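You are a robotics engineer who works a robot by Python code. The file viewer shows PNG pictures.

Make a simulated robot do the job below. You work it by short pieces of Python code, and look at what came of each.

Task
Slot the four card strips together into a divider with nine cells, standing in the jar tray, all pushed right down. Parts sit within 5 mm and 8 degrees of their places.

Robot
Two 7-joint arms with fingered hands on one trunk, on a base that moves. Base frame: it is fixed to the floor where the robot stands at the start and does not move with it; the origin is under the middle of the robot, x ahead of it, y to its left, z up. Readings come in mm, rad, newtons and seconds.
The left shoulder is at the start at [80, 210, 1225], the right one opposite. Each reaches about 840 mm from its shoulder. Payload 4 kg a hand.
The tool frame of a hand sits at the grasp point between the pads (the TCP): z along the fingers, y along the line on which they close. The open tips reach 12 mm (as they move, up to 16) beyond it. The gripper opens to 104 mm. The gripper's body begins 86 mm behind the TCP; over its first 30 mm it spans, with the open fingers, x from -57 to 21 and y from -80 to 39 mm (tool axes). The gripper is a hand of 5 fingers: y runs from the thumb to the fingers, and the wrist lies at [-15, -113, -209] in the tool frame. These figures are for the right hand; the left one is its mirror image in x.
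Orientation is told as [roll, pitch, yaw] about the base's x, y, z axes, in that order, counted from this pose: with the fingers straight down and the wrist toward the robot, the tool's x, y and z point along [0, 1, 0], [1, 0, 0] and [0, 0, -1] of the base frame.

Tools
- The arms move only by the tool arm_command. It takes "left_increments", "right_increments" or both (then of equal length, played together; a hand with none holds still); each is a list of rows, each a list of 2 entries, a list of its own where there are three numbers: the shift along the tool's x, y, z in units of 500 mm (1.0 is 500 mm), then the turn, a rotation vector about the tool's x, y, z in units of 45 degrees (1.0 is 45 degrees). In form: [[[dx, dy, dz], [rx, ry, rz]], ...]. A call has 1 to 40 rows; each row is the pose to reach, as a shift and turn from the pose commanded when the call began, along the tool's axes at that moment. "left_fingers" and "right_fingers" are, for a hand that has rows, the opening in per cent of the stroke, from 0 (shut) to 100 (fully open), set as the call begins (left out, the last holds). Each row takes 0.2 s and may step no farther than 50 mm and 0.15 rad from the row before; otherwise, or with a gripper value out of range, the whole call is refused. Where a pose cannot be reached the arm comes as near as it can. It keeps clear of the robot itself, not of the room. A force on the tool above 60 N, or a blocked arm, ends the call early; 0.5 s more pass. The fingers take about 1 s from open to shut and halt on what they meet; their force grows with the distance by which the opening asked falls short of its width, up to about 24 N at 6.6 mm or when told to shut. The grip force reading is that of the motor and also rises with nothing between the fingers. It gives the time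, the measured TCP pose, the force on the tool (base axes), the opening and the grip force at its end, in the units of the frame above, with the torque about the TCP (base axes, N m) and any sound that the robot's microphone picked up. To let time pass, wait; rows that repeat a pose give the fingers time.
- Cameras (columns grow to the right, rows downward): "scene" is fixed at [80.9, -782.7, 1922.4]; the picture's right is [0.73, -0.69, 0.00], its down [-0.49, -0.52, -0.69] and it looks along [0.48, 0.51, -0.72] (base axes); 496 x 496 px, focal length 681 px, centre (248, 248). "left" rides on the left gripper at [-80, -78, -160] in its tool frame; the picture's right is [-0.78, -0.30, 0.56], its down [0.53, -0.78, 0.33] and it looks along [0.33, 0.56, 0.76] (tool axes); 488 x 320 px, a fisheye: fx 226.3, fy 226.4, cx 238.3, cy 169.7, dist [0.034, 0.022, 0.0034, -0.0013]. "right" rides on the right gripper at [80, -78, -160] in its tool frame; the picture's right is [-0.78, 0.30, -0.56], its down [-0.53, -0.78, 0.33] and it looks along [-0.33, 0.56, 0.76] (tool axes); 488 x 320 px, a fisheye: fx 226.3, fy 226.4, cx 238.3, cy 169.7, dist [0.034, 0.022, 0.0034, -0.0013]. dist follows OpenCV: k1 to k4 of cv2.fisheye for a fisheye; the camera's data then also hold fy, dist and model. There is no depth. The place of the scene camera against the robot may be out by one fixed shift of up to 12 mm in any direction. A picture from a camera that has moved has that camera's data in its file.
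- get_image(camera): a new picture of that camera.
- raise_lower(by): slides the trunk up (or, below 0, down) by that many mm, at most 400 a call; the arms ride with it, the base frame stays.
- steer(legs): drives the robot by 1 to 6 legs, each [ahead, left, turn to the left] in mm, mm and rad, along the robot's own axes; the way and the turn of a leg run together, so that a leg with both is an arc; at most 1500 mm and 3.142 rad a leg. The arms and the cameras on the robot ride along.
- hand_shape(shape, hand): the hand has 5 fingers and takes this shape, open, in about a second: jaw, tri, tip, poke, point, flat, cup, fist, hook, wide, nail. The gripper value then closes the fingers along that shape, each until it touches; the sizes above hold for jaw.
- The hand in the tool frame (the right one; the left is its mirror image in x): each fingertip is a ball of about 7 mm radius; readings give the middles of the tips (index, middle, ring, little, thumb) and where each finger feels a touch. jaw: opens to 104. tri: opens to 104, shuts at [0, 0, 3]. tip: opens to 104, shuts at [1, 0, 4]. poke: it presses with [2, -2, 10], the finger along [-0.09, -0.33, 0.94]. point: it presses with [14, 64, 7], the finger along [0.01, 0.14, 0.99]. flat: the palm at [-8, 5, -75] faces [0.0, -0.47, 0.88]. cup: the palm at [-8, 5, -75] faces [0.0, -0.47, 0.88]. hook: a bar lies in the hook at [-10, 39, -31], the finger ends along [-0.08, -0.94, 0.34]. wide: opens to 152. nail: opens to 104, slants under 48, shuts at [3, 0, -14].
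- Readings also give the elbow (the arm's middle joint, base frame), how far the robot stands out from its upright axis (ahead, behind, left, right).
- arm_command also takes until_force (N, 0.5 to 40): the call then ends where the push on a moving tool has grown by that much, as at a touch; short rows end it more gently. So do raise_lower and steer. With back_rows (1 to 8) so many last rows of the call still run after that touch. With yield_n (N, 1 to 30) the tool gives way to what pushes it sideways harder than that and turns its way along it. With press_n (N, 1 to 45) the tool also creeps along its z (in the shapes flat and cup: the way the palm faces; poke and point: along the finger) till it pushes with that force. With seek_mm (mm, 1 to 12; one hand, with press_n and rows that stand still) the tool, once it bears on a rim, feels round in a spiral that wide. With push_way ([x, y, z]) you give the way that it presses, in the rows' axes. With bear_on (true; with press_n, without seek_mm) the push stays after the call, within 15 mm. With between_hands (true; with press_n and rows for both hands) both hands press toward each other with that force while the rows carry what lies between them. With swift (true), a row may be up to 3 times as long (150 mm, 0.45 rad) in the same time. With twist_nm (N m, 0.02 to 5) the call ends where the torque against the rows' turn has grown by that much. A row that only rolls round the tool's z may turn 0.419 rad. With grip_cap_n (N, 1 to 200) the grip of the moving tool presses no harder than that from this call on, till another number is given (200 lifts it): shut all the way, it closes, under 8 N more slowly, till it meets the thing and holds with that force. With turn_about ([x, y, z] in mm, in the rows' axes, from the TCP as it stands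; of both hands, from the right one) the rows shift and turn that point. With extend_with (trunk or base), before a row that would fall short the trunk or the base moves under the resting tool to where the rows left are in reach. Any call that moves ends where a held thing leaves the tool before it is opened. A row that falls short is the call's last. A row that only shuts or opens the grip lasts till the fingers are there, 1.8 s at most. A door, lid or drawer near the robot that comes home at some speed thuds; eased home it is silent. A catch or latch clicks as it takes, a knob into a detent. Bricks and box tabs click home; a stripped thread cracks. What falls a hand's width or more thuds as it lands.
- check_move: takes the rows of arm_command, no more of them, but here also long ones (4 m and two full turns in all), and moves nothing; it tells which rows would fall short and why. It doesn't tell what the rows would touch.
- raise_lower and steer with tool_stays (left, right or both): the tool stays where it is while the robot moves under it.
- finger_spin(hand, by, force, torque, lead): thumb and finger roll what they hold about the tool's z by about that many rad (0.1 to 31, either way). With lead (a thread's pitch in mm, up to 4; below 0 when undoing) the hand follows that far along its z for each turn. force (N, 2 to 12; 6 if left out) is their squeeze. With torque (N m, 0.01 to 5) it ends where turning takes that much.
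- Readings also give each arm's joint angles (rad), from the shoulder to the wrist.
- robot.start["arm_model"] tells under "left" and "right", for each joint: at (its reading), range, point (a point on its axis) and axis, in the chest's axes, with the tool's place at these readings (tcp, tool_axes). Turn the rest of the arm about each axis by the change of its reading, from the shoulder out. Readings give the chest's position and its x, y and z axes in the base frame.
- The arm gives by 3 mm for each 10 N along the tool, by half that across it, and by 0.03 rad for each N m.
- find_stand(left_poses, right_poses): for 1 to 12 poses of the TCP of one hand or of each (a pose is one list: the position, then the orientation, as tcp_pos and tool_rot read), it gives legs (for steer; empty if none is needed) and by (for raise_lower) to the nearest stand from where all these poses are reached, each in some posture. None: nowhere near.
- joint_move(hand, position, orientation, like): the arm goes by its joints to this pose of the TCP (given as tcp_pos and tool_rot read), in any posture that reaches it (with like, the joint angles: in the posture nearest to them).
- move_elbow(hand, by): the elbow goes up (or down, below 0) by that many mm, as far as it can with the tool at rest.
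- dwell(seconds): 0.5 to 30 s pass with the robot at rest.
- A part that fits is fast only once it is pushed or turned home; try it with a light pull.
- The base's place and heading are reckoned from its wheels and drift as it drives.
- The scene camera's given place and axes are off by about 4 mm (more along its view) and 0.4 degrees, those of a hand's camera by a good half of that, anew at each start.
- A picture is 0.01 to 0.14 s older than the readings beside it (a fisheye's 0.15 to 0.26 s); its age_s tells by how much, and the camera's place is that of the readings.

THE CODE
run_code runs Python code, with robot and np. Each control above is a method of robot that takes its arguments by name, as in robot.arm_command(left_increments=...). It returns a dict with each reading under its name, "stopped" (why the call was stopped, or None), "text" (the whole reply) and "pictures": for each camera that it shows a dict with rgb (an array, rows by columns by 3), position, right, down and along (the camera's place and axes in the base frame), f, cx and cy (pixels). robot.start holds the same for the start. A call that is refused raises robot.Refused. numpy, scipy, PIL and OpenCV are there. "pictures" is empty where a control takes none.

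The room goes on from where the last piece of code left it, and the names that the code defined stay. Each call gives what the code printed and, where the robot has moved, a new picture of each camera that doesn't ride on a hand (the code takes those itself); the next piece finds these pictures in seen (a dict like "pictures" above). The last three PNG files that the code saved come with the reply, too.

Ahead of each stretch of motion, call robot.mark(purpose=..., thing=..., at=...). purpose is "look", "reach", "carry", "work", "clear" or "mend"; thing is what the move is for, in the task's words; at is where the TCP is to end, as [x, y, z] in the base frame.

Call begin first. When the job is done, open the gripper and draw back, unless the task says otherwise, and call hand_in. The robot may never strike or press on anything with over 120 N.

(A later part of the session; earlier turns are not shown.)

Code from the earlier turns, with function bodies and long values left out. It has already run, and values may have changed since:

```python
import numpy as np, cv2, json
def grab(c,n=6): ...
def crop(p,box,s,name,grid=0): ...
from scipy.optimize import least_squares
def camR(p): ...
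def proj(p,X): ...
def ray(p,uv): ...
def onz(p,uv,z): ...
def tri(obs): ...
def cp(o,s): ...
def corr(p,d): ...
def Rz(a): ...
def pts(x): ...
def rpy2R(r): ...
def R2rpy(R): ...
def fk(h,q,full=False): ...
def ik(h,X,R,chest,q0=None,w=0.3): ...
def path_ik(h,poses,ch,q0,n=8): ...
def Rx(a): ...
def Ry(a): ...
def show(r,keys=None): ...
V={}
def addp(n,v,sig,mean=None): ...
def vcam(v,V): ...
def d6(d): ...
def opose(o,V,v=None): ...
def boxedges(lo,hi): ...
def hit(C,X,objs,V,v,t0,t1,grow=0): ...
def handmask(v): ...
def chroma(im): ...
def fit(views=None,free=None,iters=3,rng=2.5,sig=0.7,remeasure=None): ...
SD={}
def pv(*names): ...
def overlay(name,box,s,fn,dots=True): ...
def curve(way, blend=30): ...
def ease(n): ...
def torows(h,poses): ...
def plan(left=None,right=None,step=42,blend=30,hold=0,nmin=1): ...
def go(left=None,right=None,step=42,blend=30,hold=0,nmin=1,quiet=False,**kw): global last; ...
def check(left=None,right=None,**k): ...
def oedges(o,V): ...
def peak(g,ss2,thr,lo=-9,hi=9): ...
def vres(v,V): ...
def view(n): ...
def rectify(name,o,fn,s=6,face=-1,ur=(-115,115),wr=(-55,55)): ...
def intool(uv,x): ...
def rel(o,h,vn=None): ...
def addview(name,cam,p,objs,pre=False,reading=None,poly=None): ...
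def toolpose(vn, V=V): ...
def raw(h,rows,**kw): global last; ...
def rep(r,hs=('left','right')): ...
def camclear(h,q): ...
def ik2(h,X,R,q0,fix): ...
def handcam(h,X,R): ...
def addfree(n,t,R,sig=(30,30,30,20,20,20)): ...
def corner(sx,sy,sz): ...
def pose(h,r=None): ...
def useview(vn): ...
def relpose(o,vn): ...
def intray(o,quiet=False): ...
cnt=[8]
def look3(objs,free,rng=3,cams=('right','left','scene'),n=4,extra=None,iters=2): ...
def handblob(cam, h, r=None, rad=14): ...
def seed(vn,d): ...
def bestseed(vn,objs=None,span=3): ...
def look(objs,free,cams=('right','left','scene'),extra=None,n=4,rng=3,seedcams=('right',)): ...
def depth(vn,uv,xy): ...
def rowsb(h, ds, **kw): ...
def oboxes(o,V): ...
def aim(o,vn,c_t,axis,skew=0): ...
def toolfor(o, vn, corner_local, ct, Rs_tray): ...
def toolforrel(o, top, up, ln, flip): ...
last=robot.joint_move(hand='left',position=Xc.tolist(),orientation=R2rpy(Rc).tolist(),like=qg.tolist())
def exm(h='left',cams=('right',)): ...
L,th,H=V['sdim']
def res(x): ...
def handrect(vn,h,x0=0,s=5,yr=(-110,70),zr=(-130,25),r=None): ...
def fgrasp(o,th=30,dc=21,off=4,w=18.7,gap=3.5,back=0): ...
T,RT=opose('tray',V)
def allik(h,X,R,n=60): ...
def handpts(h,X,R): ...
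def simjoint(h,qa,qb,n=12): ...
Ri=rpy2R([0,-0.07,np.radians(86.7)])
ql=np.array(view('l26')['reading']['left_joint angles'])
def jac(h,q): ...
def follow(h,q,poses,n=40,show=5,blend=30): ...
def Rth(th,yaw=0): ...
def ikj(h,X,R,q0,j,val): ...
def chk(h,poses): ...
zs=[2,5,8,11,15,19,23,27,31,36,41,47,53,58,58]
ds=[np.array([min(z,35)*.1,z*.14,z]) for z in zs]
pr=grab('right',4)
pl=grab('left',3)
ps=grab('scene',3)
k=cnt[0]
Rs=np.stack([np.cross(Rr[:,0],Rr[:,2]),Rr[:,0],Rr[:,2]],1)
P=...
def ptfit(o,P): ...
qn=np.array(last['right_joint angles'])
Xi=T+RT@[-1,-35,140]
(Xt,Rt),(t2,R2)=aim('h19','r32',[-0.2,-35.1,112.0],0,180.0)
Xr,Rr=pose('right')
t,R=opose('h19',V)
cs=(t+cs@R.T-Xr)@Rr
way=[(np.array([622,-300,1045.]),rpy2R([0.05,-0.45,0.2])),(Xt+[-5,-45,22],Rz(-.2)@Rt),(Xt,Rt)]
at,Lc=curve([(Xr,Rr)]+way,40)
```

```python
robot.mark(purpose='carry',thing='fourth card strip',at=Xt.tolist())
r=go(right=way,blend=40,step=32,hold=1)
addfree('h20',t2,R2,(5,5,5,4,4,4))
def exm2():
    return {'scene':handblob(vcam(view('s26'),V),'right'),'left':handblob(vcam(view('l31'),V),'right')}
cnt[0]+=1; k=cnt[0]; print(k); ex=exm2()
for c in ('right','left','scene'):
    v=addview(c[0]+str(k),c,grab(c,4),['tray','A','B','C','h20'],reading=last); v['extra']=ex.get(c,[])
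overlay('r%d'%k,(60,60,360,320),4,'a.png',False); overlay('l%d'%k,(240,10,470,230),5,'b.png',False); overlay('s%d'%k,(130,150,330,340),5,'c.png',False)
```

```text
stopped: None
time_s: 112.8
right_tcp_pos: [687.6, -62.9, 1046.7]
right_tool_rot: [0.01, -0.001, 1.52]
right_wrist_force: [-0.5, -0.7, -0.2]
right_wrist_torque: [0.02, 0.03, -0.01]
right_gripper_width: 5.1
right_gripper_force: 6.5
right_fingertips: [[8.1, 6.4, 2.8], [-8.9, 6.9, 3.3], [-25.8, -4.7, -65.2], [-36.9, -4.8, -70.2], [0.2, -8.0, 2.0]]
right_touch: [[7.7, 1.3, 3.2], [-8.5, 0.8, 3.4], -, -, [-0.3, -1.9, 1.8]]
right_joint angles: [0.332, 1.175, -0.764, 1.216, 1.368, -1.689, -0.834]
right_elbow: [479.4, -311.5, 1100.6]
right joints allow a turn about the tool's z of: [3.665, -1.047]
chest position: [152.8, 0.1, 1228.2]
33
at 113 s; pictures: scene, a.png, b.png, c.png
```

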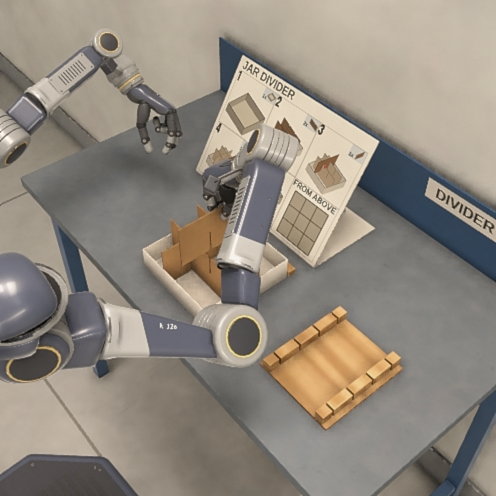

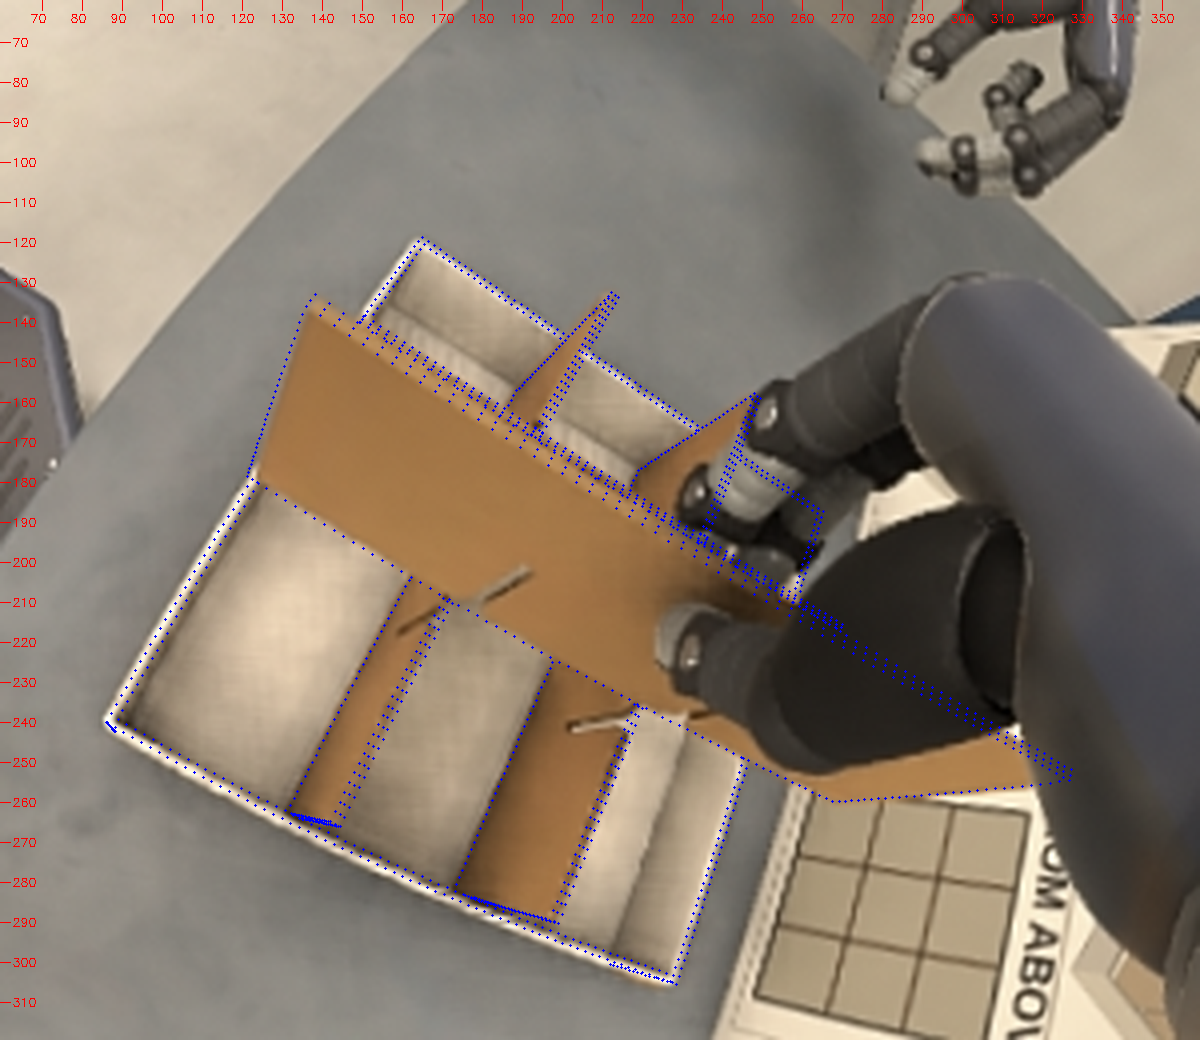

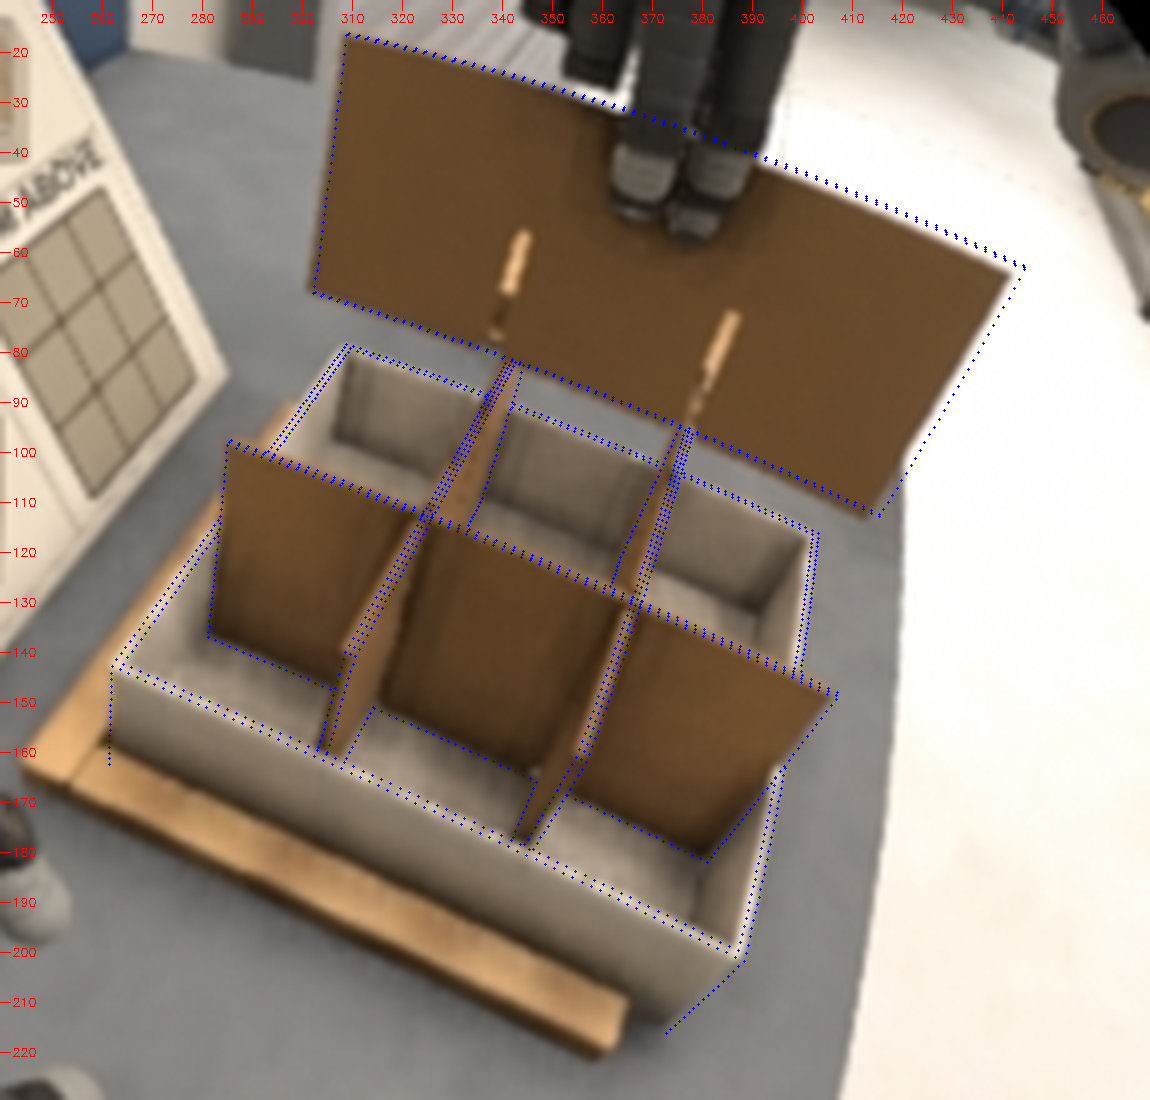

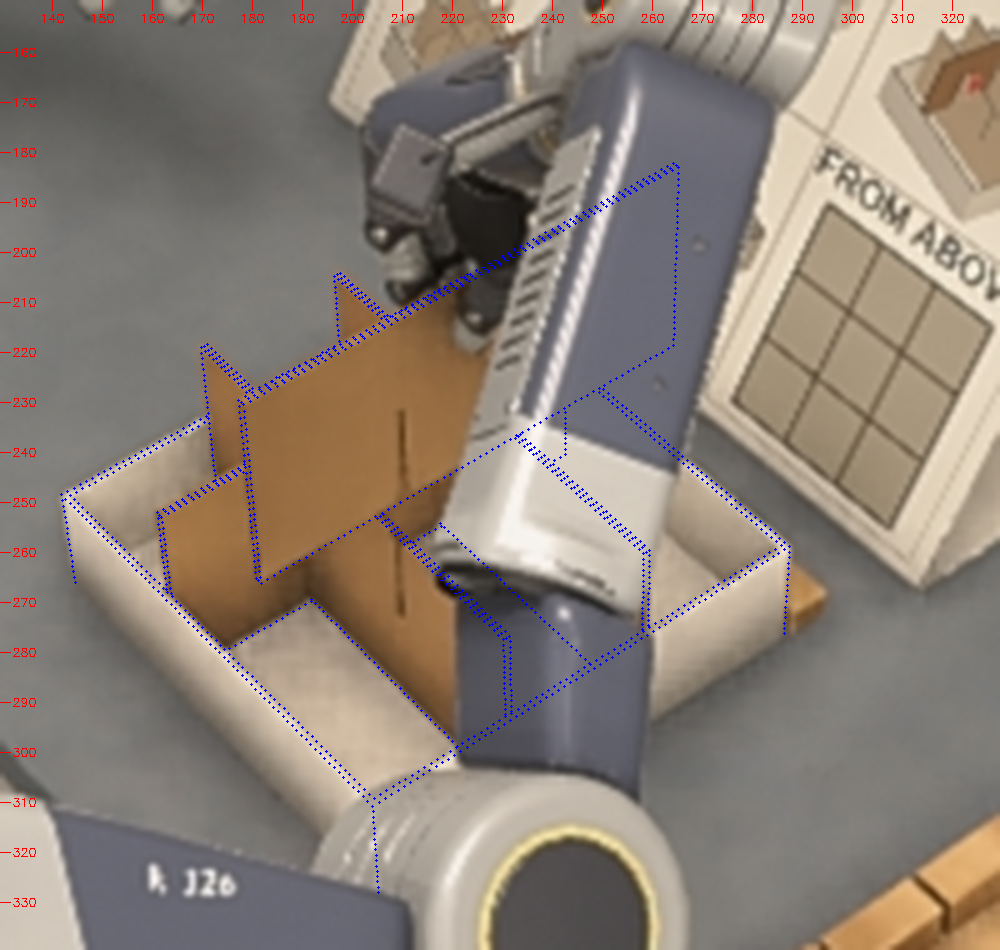

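```python
ARM=[[(236,150),(290,150),(262,300),(280,345),(185,345),(195,305),(219,298),(214,258),(226,222),(200,215),(198,170)]]
def dofit(k,o,free=None):
    view('s%d'%k)['extra']=list(view('s%d'%k)['extra'])+ARM
    fixed=['tray','A','B','C']
    for nm in ('r%d'%k,'l%d'%k):
        bestseed(nm,fixed,2.0); view(nm)['skip']=[o]; fit([nm],['v_'+nm],rng=2.5,iters=2); view(nm)['skip']=[]
    fit([c+str(k) for c in 'rls'],[o,'v_r%d'%k,'v_l%d'%k]+(free or []),rng=3,iters=4)
    intray(o); relpose(o,'r%d'%k); print(SD[o])
dofit(33,'h20')
overlay('r33',(60,100,340,320),5,'a.png'); overlay('l33',(250,10,460,200),6,'b.png'); overlay('s33',(130,190,300,340),6,'c.png')
```

```text
r33 157 rms 0.42 | 
l33 205 rms 0.5 | 
r33 188 rms 0.39 | l33 288 rms 0.43 | s33 96 rms 0.18 | 
h20 centre [  1.69 -34.7  110.52] up deg [-0.5  -0.46] len deg [57.28 -1.03  0.49]
   end 1 top [104.78 -36.94 159.01] bottom [105.61 -36.18  63.82]
   end -1 top [-102.23  -33.22  157.23] bottom [-101.4   -32.46   62.04]
h20 tool at [ 688.61  -62.09 1046.04] centre in tool [-5.35  0.33 29.54] top edge mid [ -4.5    0.08 -18.05] up [ 0.02 -0.01 -1.  ] len [1.   0.02 0.02]
[0.42 0.26 0.35 0.19 0.23 0.33]
at 113 s; pictures: a.png, b.png, c.png
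```

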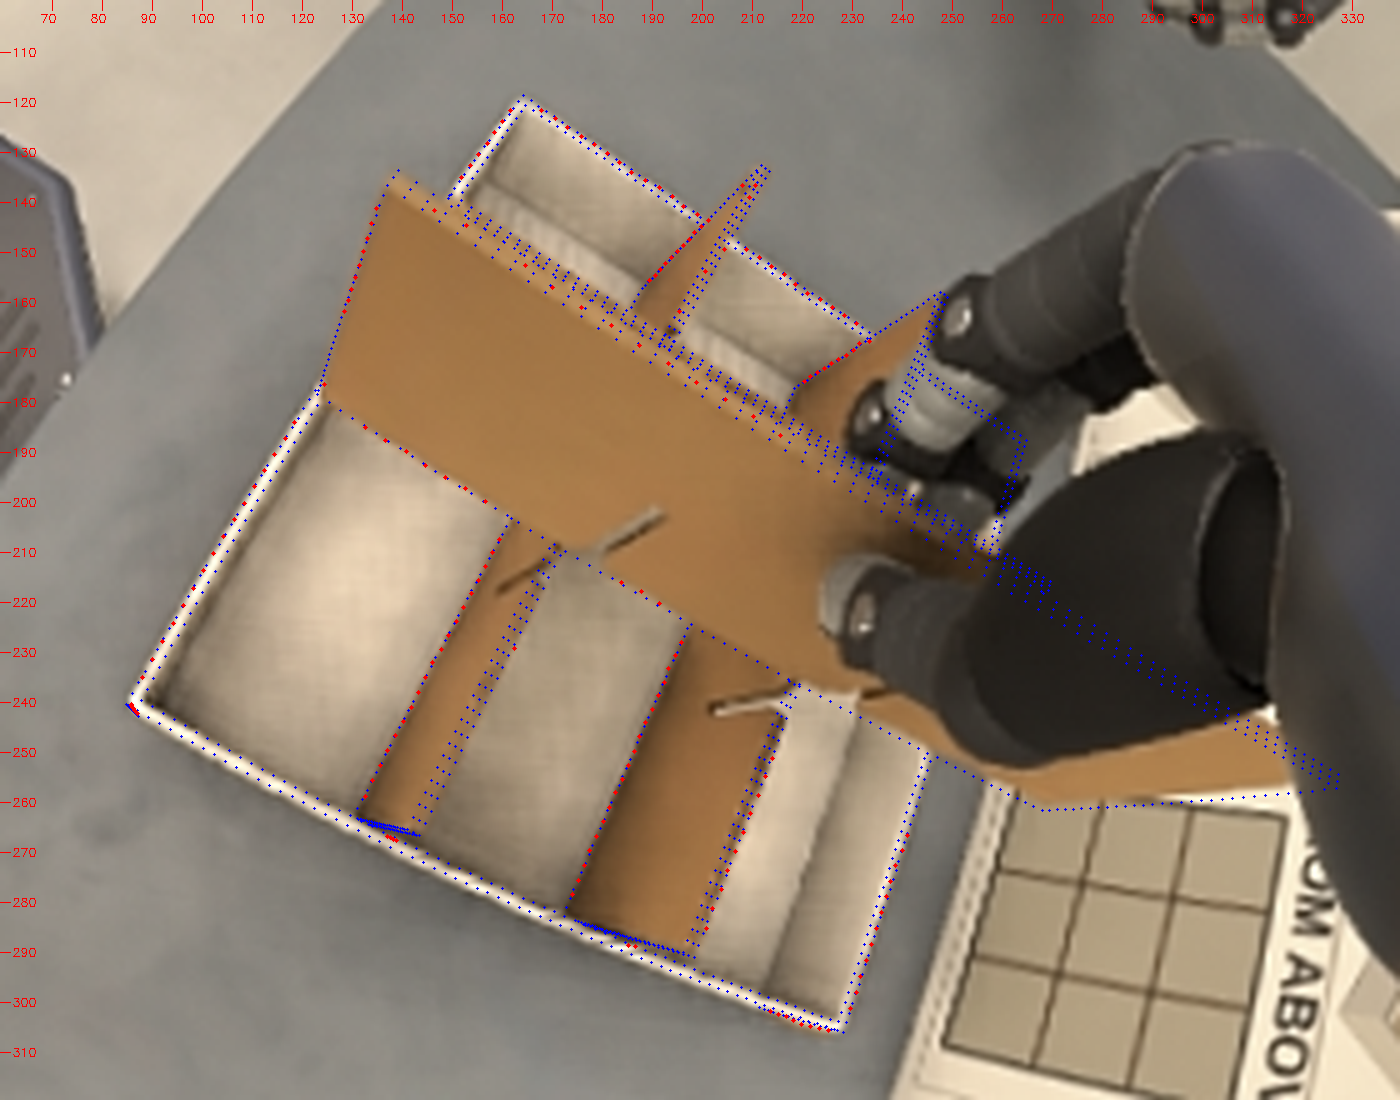

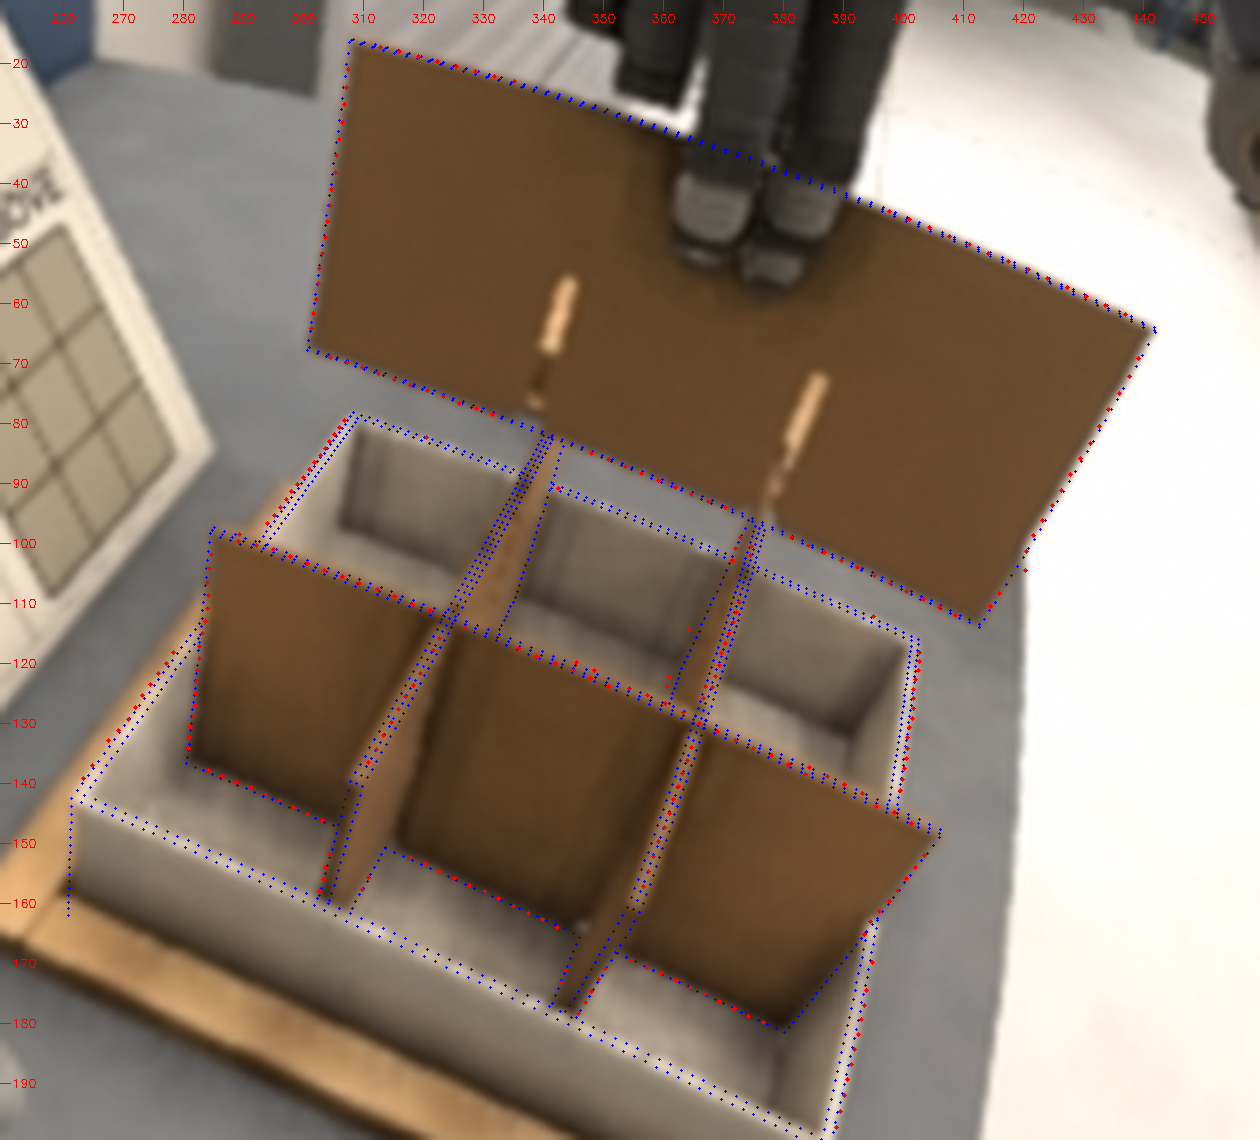

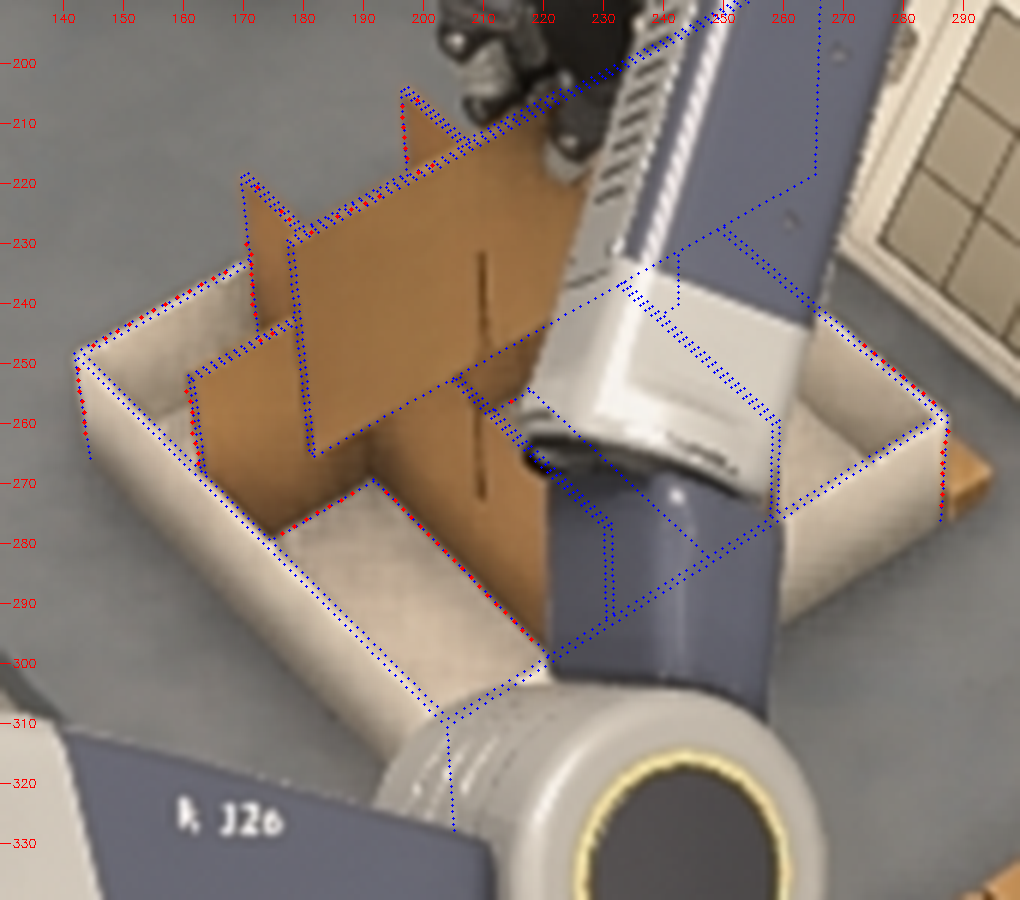

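```python
t,R=opose('h20',V); c=vcam(view('r33'),V)
def nearcorner(o,vn,uv):
    t,R=opose(o,V); c=vcam(view(vn),V); cl=(c['position']-t)@R
    S=[(int(np.sign(cl[0])),a,b) for a in (-1,1) for b in (-1,1)]
    return min(S,key=lambda s:np.linalg.norm(proj(c,(t+R@(np.array(s)*[th,L,H]/2))[None])[0]-uv))
CP=[np.array([267.3,259.6]),np.array([123.9,179.6])]
view('r33')['pts']=[('h20',corner(*nearcorner('h20','r33',uv)),uv) for uv in CP]
fit(['r33','l33','s33'],['h20','v_r33','v_l33'],rng=2,iters=2)
(Xt,Rt),(t2,R2)=aim('h20','r33',[-0.4,-35.1,94.0],0,0.0)
X0,Rr=useview('r33'); print(X0,R2rpy(Rr),'->',Xt,R2rpy(Rt))
robot.mark(purpose='carry',thing='fourth card strip',at=Xt.tolist())
r=go(right=[(Xt,Rt)],nmin=3,hold=1)
def look2(o,t,R):
    addfree(o,t,R,(3,3,3,2,2,2)); cnt[0]+=1; k=cnt[0]; ex=exm2()
    for c in ('right','left','scene'):
        v=addview(c[0]+str(k),c,grab(c,4),['tray','A','B','C',o],reading=last); v['extra']=ex.get(c,[])
    view('r%d'%k)['pts']=[(o,corner(*nearcorner(o,'r%d'%k,uv)),uv) for uv in CP]
    dofit(k,o)
    overlay('r%d'%k,(60,90,340,320),5,'a.png'); overlay('l%d'%k,(250,10,460,200),6,'b.png'); overlay('s%d'%k,(130,190,300,340),6,'c.png'); return k
look2('h21',t2,R2)
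```

```text
r33 191 rms 0.48 | l33 287 rms 0.44 | s33 96 rms 0.18 | 
[ 688.54  -62.22 1046.2 ] [ 0.01 -0.    1.52] -> [ 686.73  -62.57 1029.66] [0.02 0.01 1.53]
stopped: None
time_s: 114.0
right_tcp_pos: [687.1, -63.1, 1029.8]
right_tool_rot: [0.025, 0.011, 1.534]
right_wrist_force: [0.6, 0.2, -0.2]
right_wrist_torque: [0.01, 0.01, 0.0]
right_gripper_width: 5.1
right_gripper_force: 6.2
right_fingertips: [[8.1, 6.4, 2.8], [-8.9, 6.9, 3.3], [-25.8, -4.7, -65.2], [-36.9, -4.8, -70.2], [0.2, -8.0, 2.0]]
right_touch: [[7.8, 1.2, 2.8], [-8.6, 0.6, 3.1], -, -, [-0.7, -2.4, 1.2]]
right_joint angles: [0.332, 1.15, -0.778, 1.203, 1.358, -1.688, -0.866]
right_elbow: [477.0, -313.5, 1094.7]
right joints allow a turn about the tool's z of: [3.665, -1.047]
chest position: [152.9, 0.3, 1228.2]
r34 162 rms 0.69 | 
l34 190 rms 0.48 | 
r34 200 rms 0.57 | l34 275 rms 0.46 | s34 110 rms 0.22 | 
h21 centre [ -1.25 -36.49  94.02] up deg [0.01 0.49] len deg [57.29  0.46 -0.01]
   end 1 top [102.28 -35.26 141.59] bottom [102.27 -36.07  46.4 ]
   end -1 top [-104.76  -36.91  141.64] bottom [-104.78  -37.72   46.44]
h21 tool at [ 686.37  -62.52 1029.07] centre in tool [-5.07 -0.62 29.01] top edge mid [ -3.89  -0.67 -18.57] up [ 0.03 -0.   -1.  ] len [1.   0.01 0.03]
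[0.35 0.24 0.35 0.2  0.21 0.26]
at 114 s; pictures: scene, a.png, b.png, c.png
```

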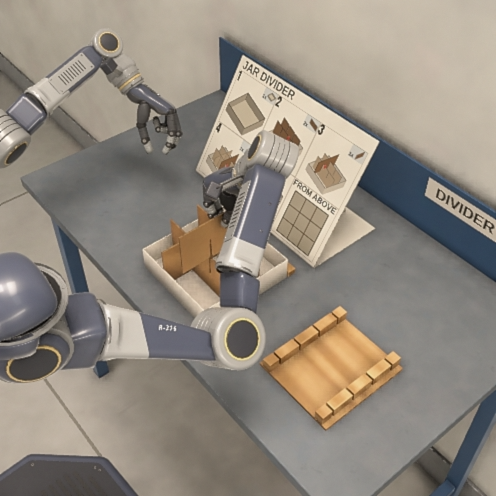

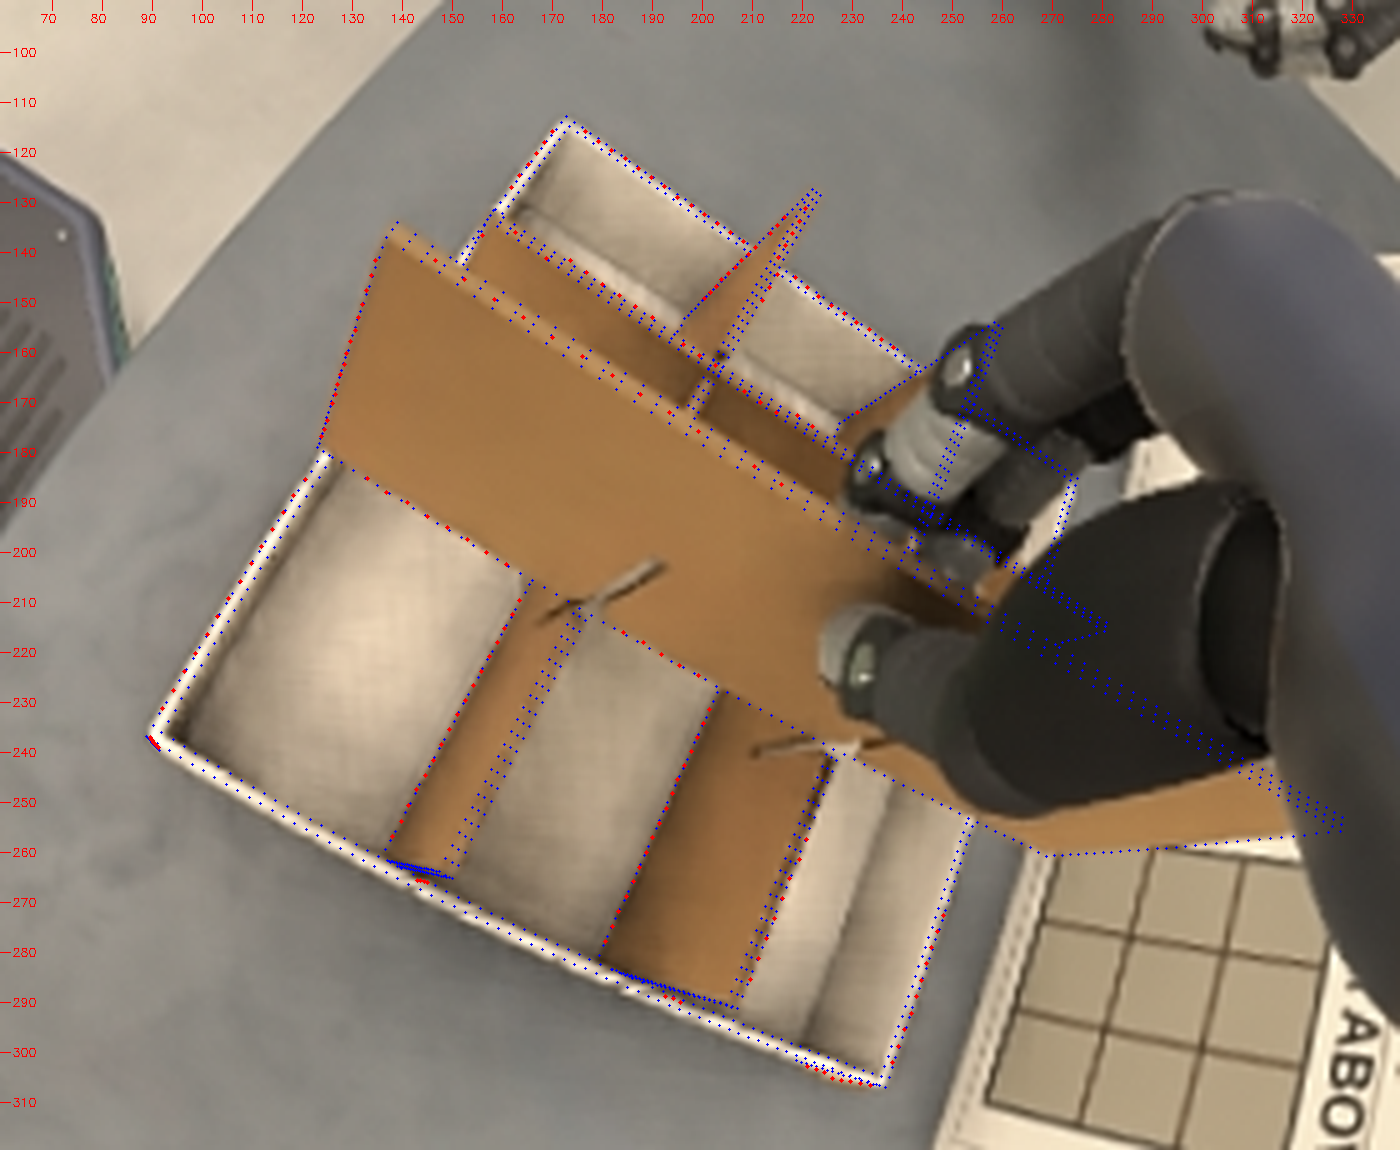

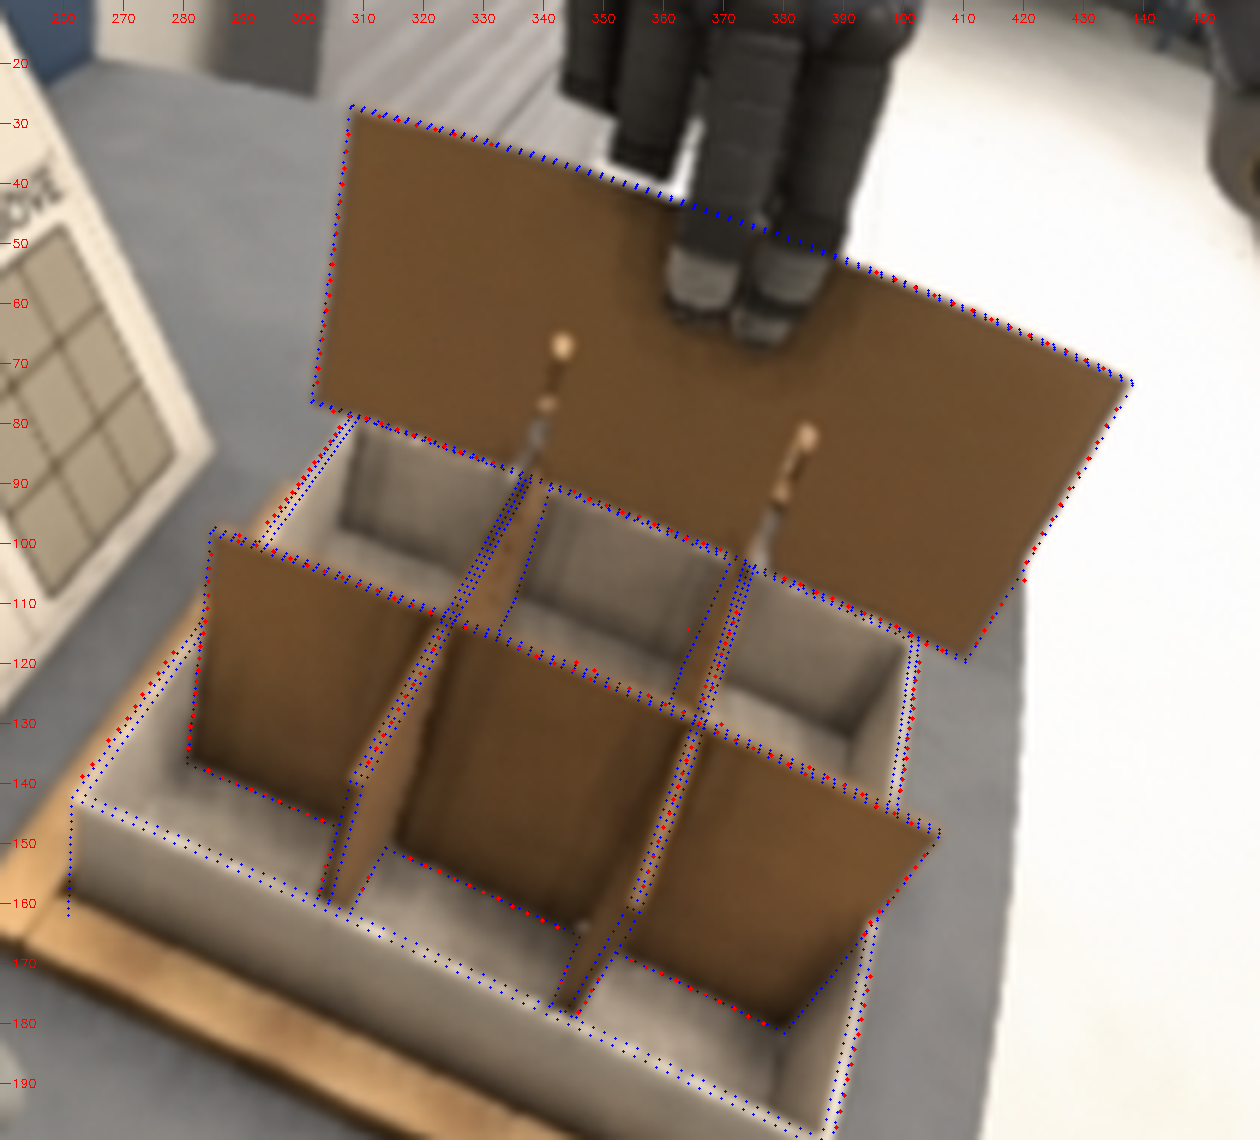

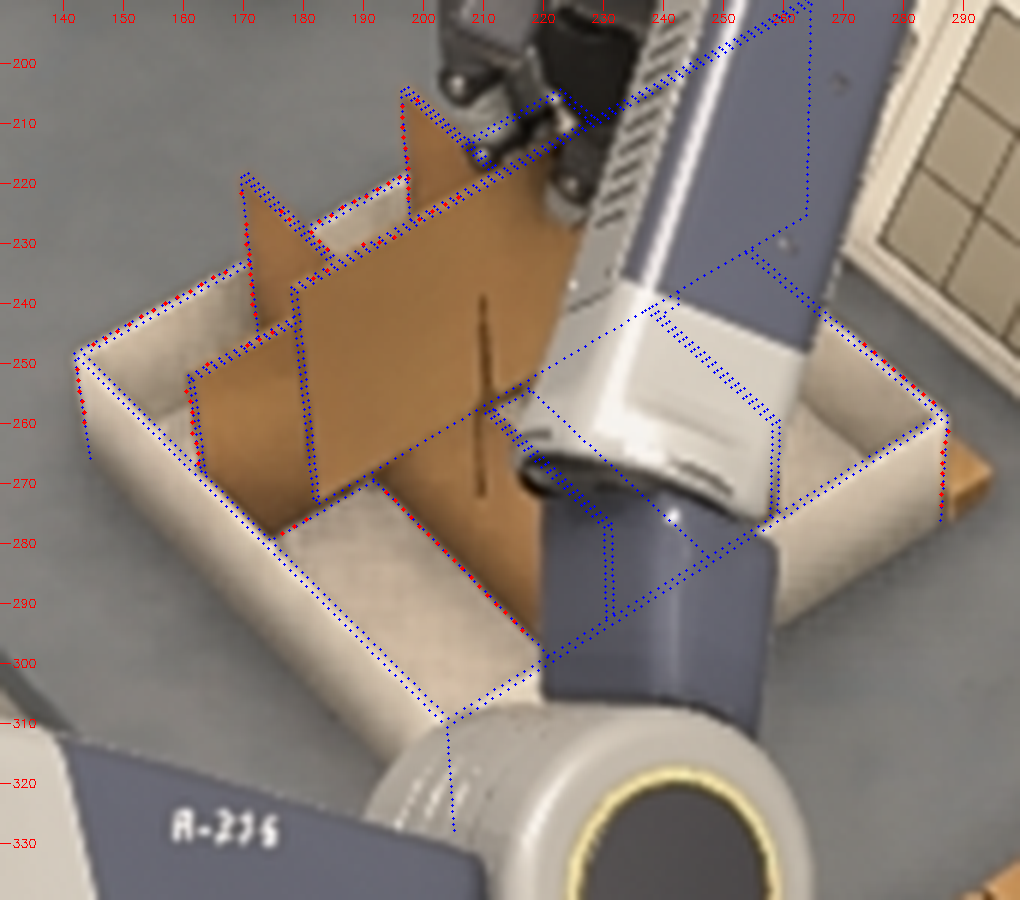

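```python
(X1,R1),_=aim('h21','r34',[-0.4,-35.15,93.0],0,0.1)
(X2,R2_),(t2,R2)=aim('h21','r34',[-0.4,-35.15,55.0],0,0.1)
X0,Rr=useview('r34')
robot.mark(purpose='work',thing='fourth card strip',at=X2.tolist())
poses=[(X1,R1)]+[(X1+(X2-X1)*s,R1) for s in np.linspace(0,1,8)[1:]]+[(X2,R1)]
last=r=robot.arm_command(right_increments=torows('right',poses),until_force=3); rep(r,['right'])
look2('h22',t2,R2)
```

```text
stopped: None
time_s: 116.2
right_tcp_pos: [687.5, -62.4, 992.5]
right_tool_rot: [0.026, 0.001, 1.522]
right_wrist_force: [0.2, 0.1, -0.8]
right_wrist_torque: [-0.01, -0.01, -0.01]
right_gripper_width: 6.5
right_gripper_force: 6.3
right_fingertips: [[8.1, 6.4, 2.8], [-8.9, 6.9, 3.3], [-25.8, -4.7, -65.2], [-36.9, -4.8, -70.2], [-0.8, -7.7, 0.8]]
right_touch: [[7.6, 0.3, 3.0], [-8.7, 0.9, 2.9], -, -, [-1.2, -2.3, 1.4]]
right_joint angles: [0.356, 1.082, -0.822, 1.201, 1.339, -1.618, -0.909]
right_elbow: [469.2, -316.7, 1073.5]
chest position: [153.7, 0.1, 1226.2]
r35 160 rms 0.73 | 
l35 177 rms 0.49 | 
r35 192 rms 0.75 | l35 240 rms 0.54 | s35 133 rms 0.27 | 
h22 centre [ -0.48 -35.64  55.71] up deg [0.69 1.14] len deg [57.28  0.97 -0.71]
   end 1 top [103.6  -32.95 102.  ] bottom [102.44 -34.84   6.83]
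   end -1 top [-103.41  -36.44  104.58] bottom [-104.56  -38.33    9.41]
h22 tool at [687.86 -61.62 993.09] centre in tool [-4.43 -0.99 31.35] top edge mid [ -3.86  -0.01 -16.23] up [ 0.01  0.02 -1.  ] len [ 1.   -0.01  0.01]
[0.33 0.23 0.36 0.21 0.2  0.24]
at 116 s; pictures: scene, a.png, b.png, c.png
```

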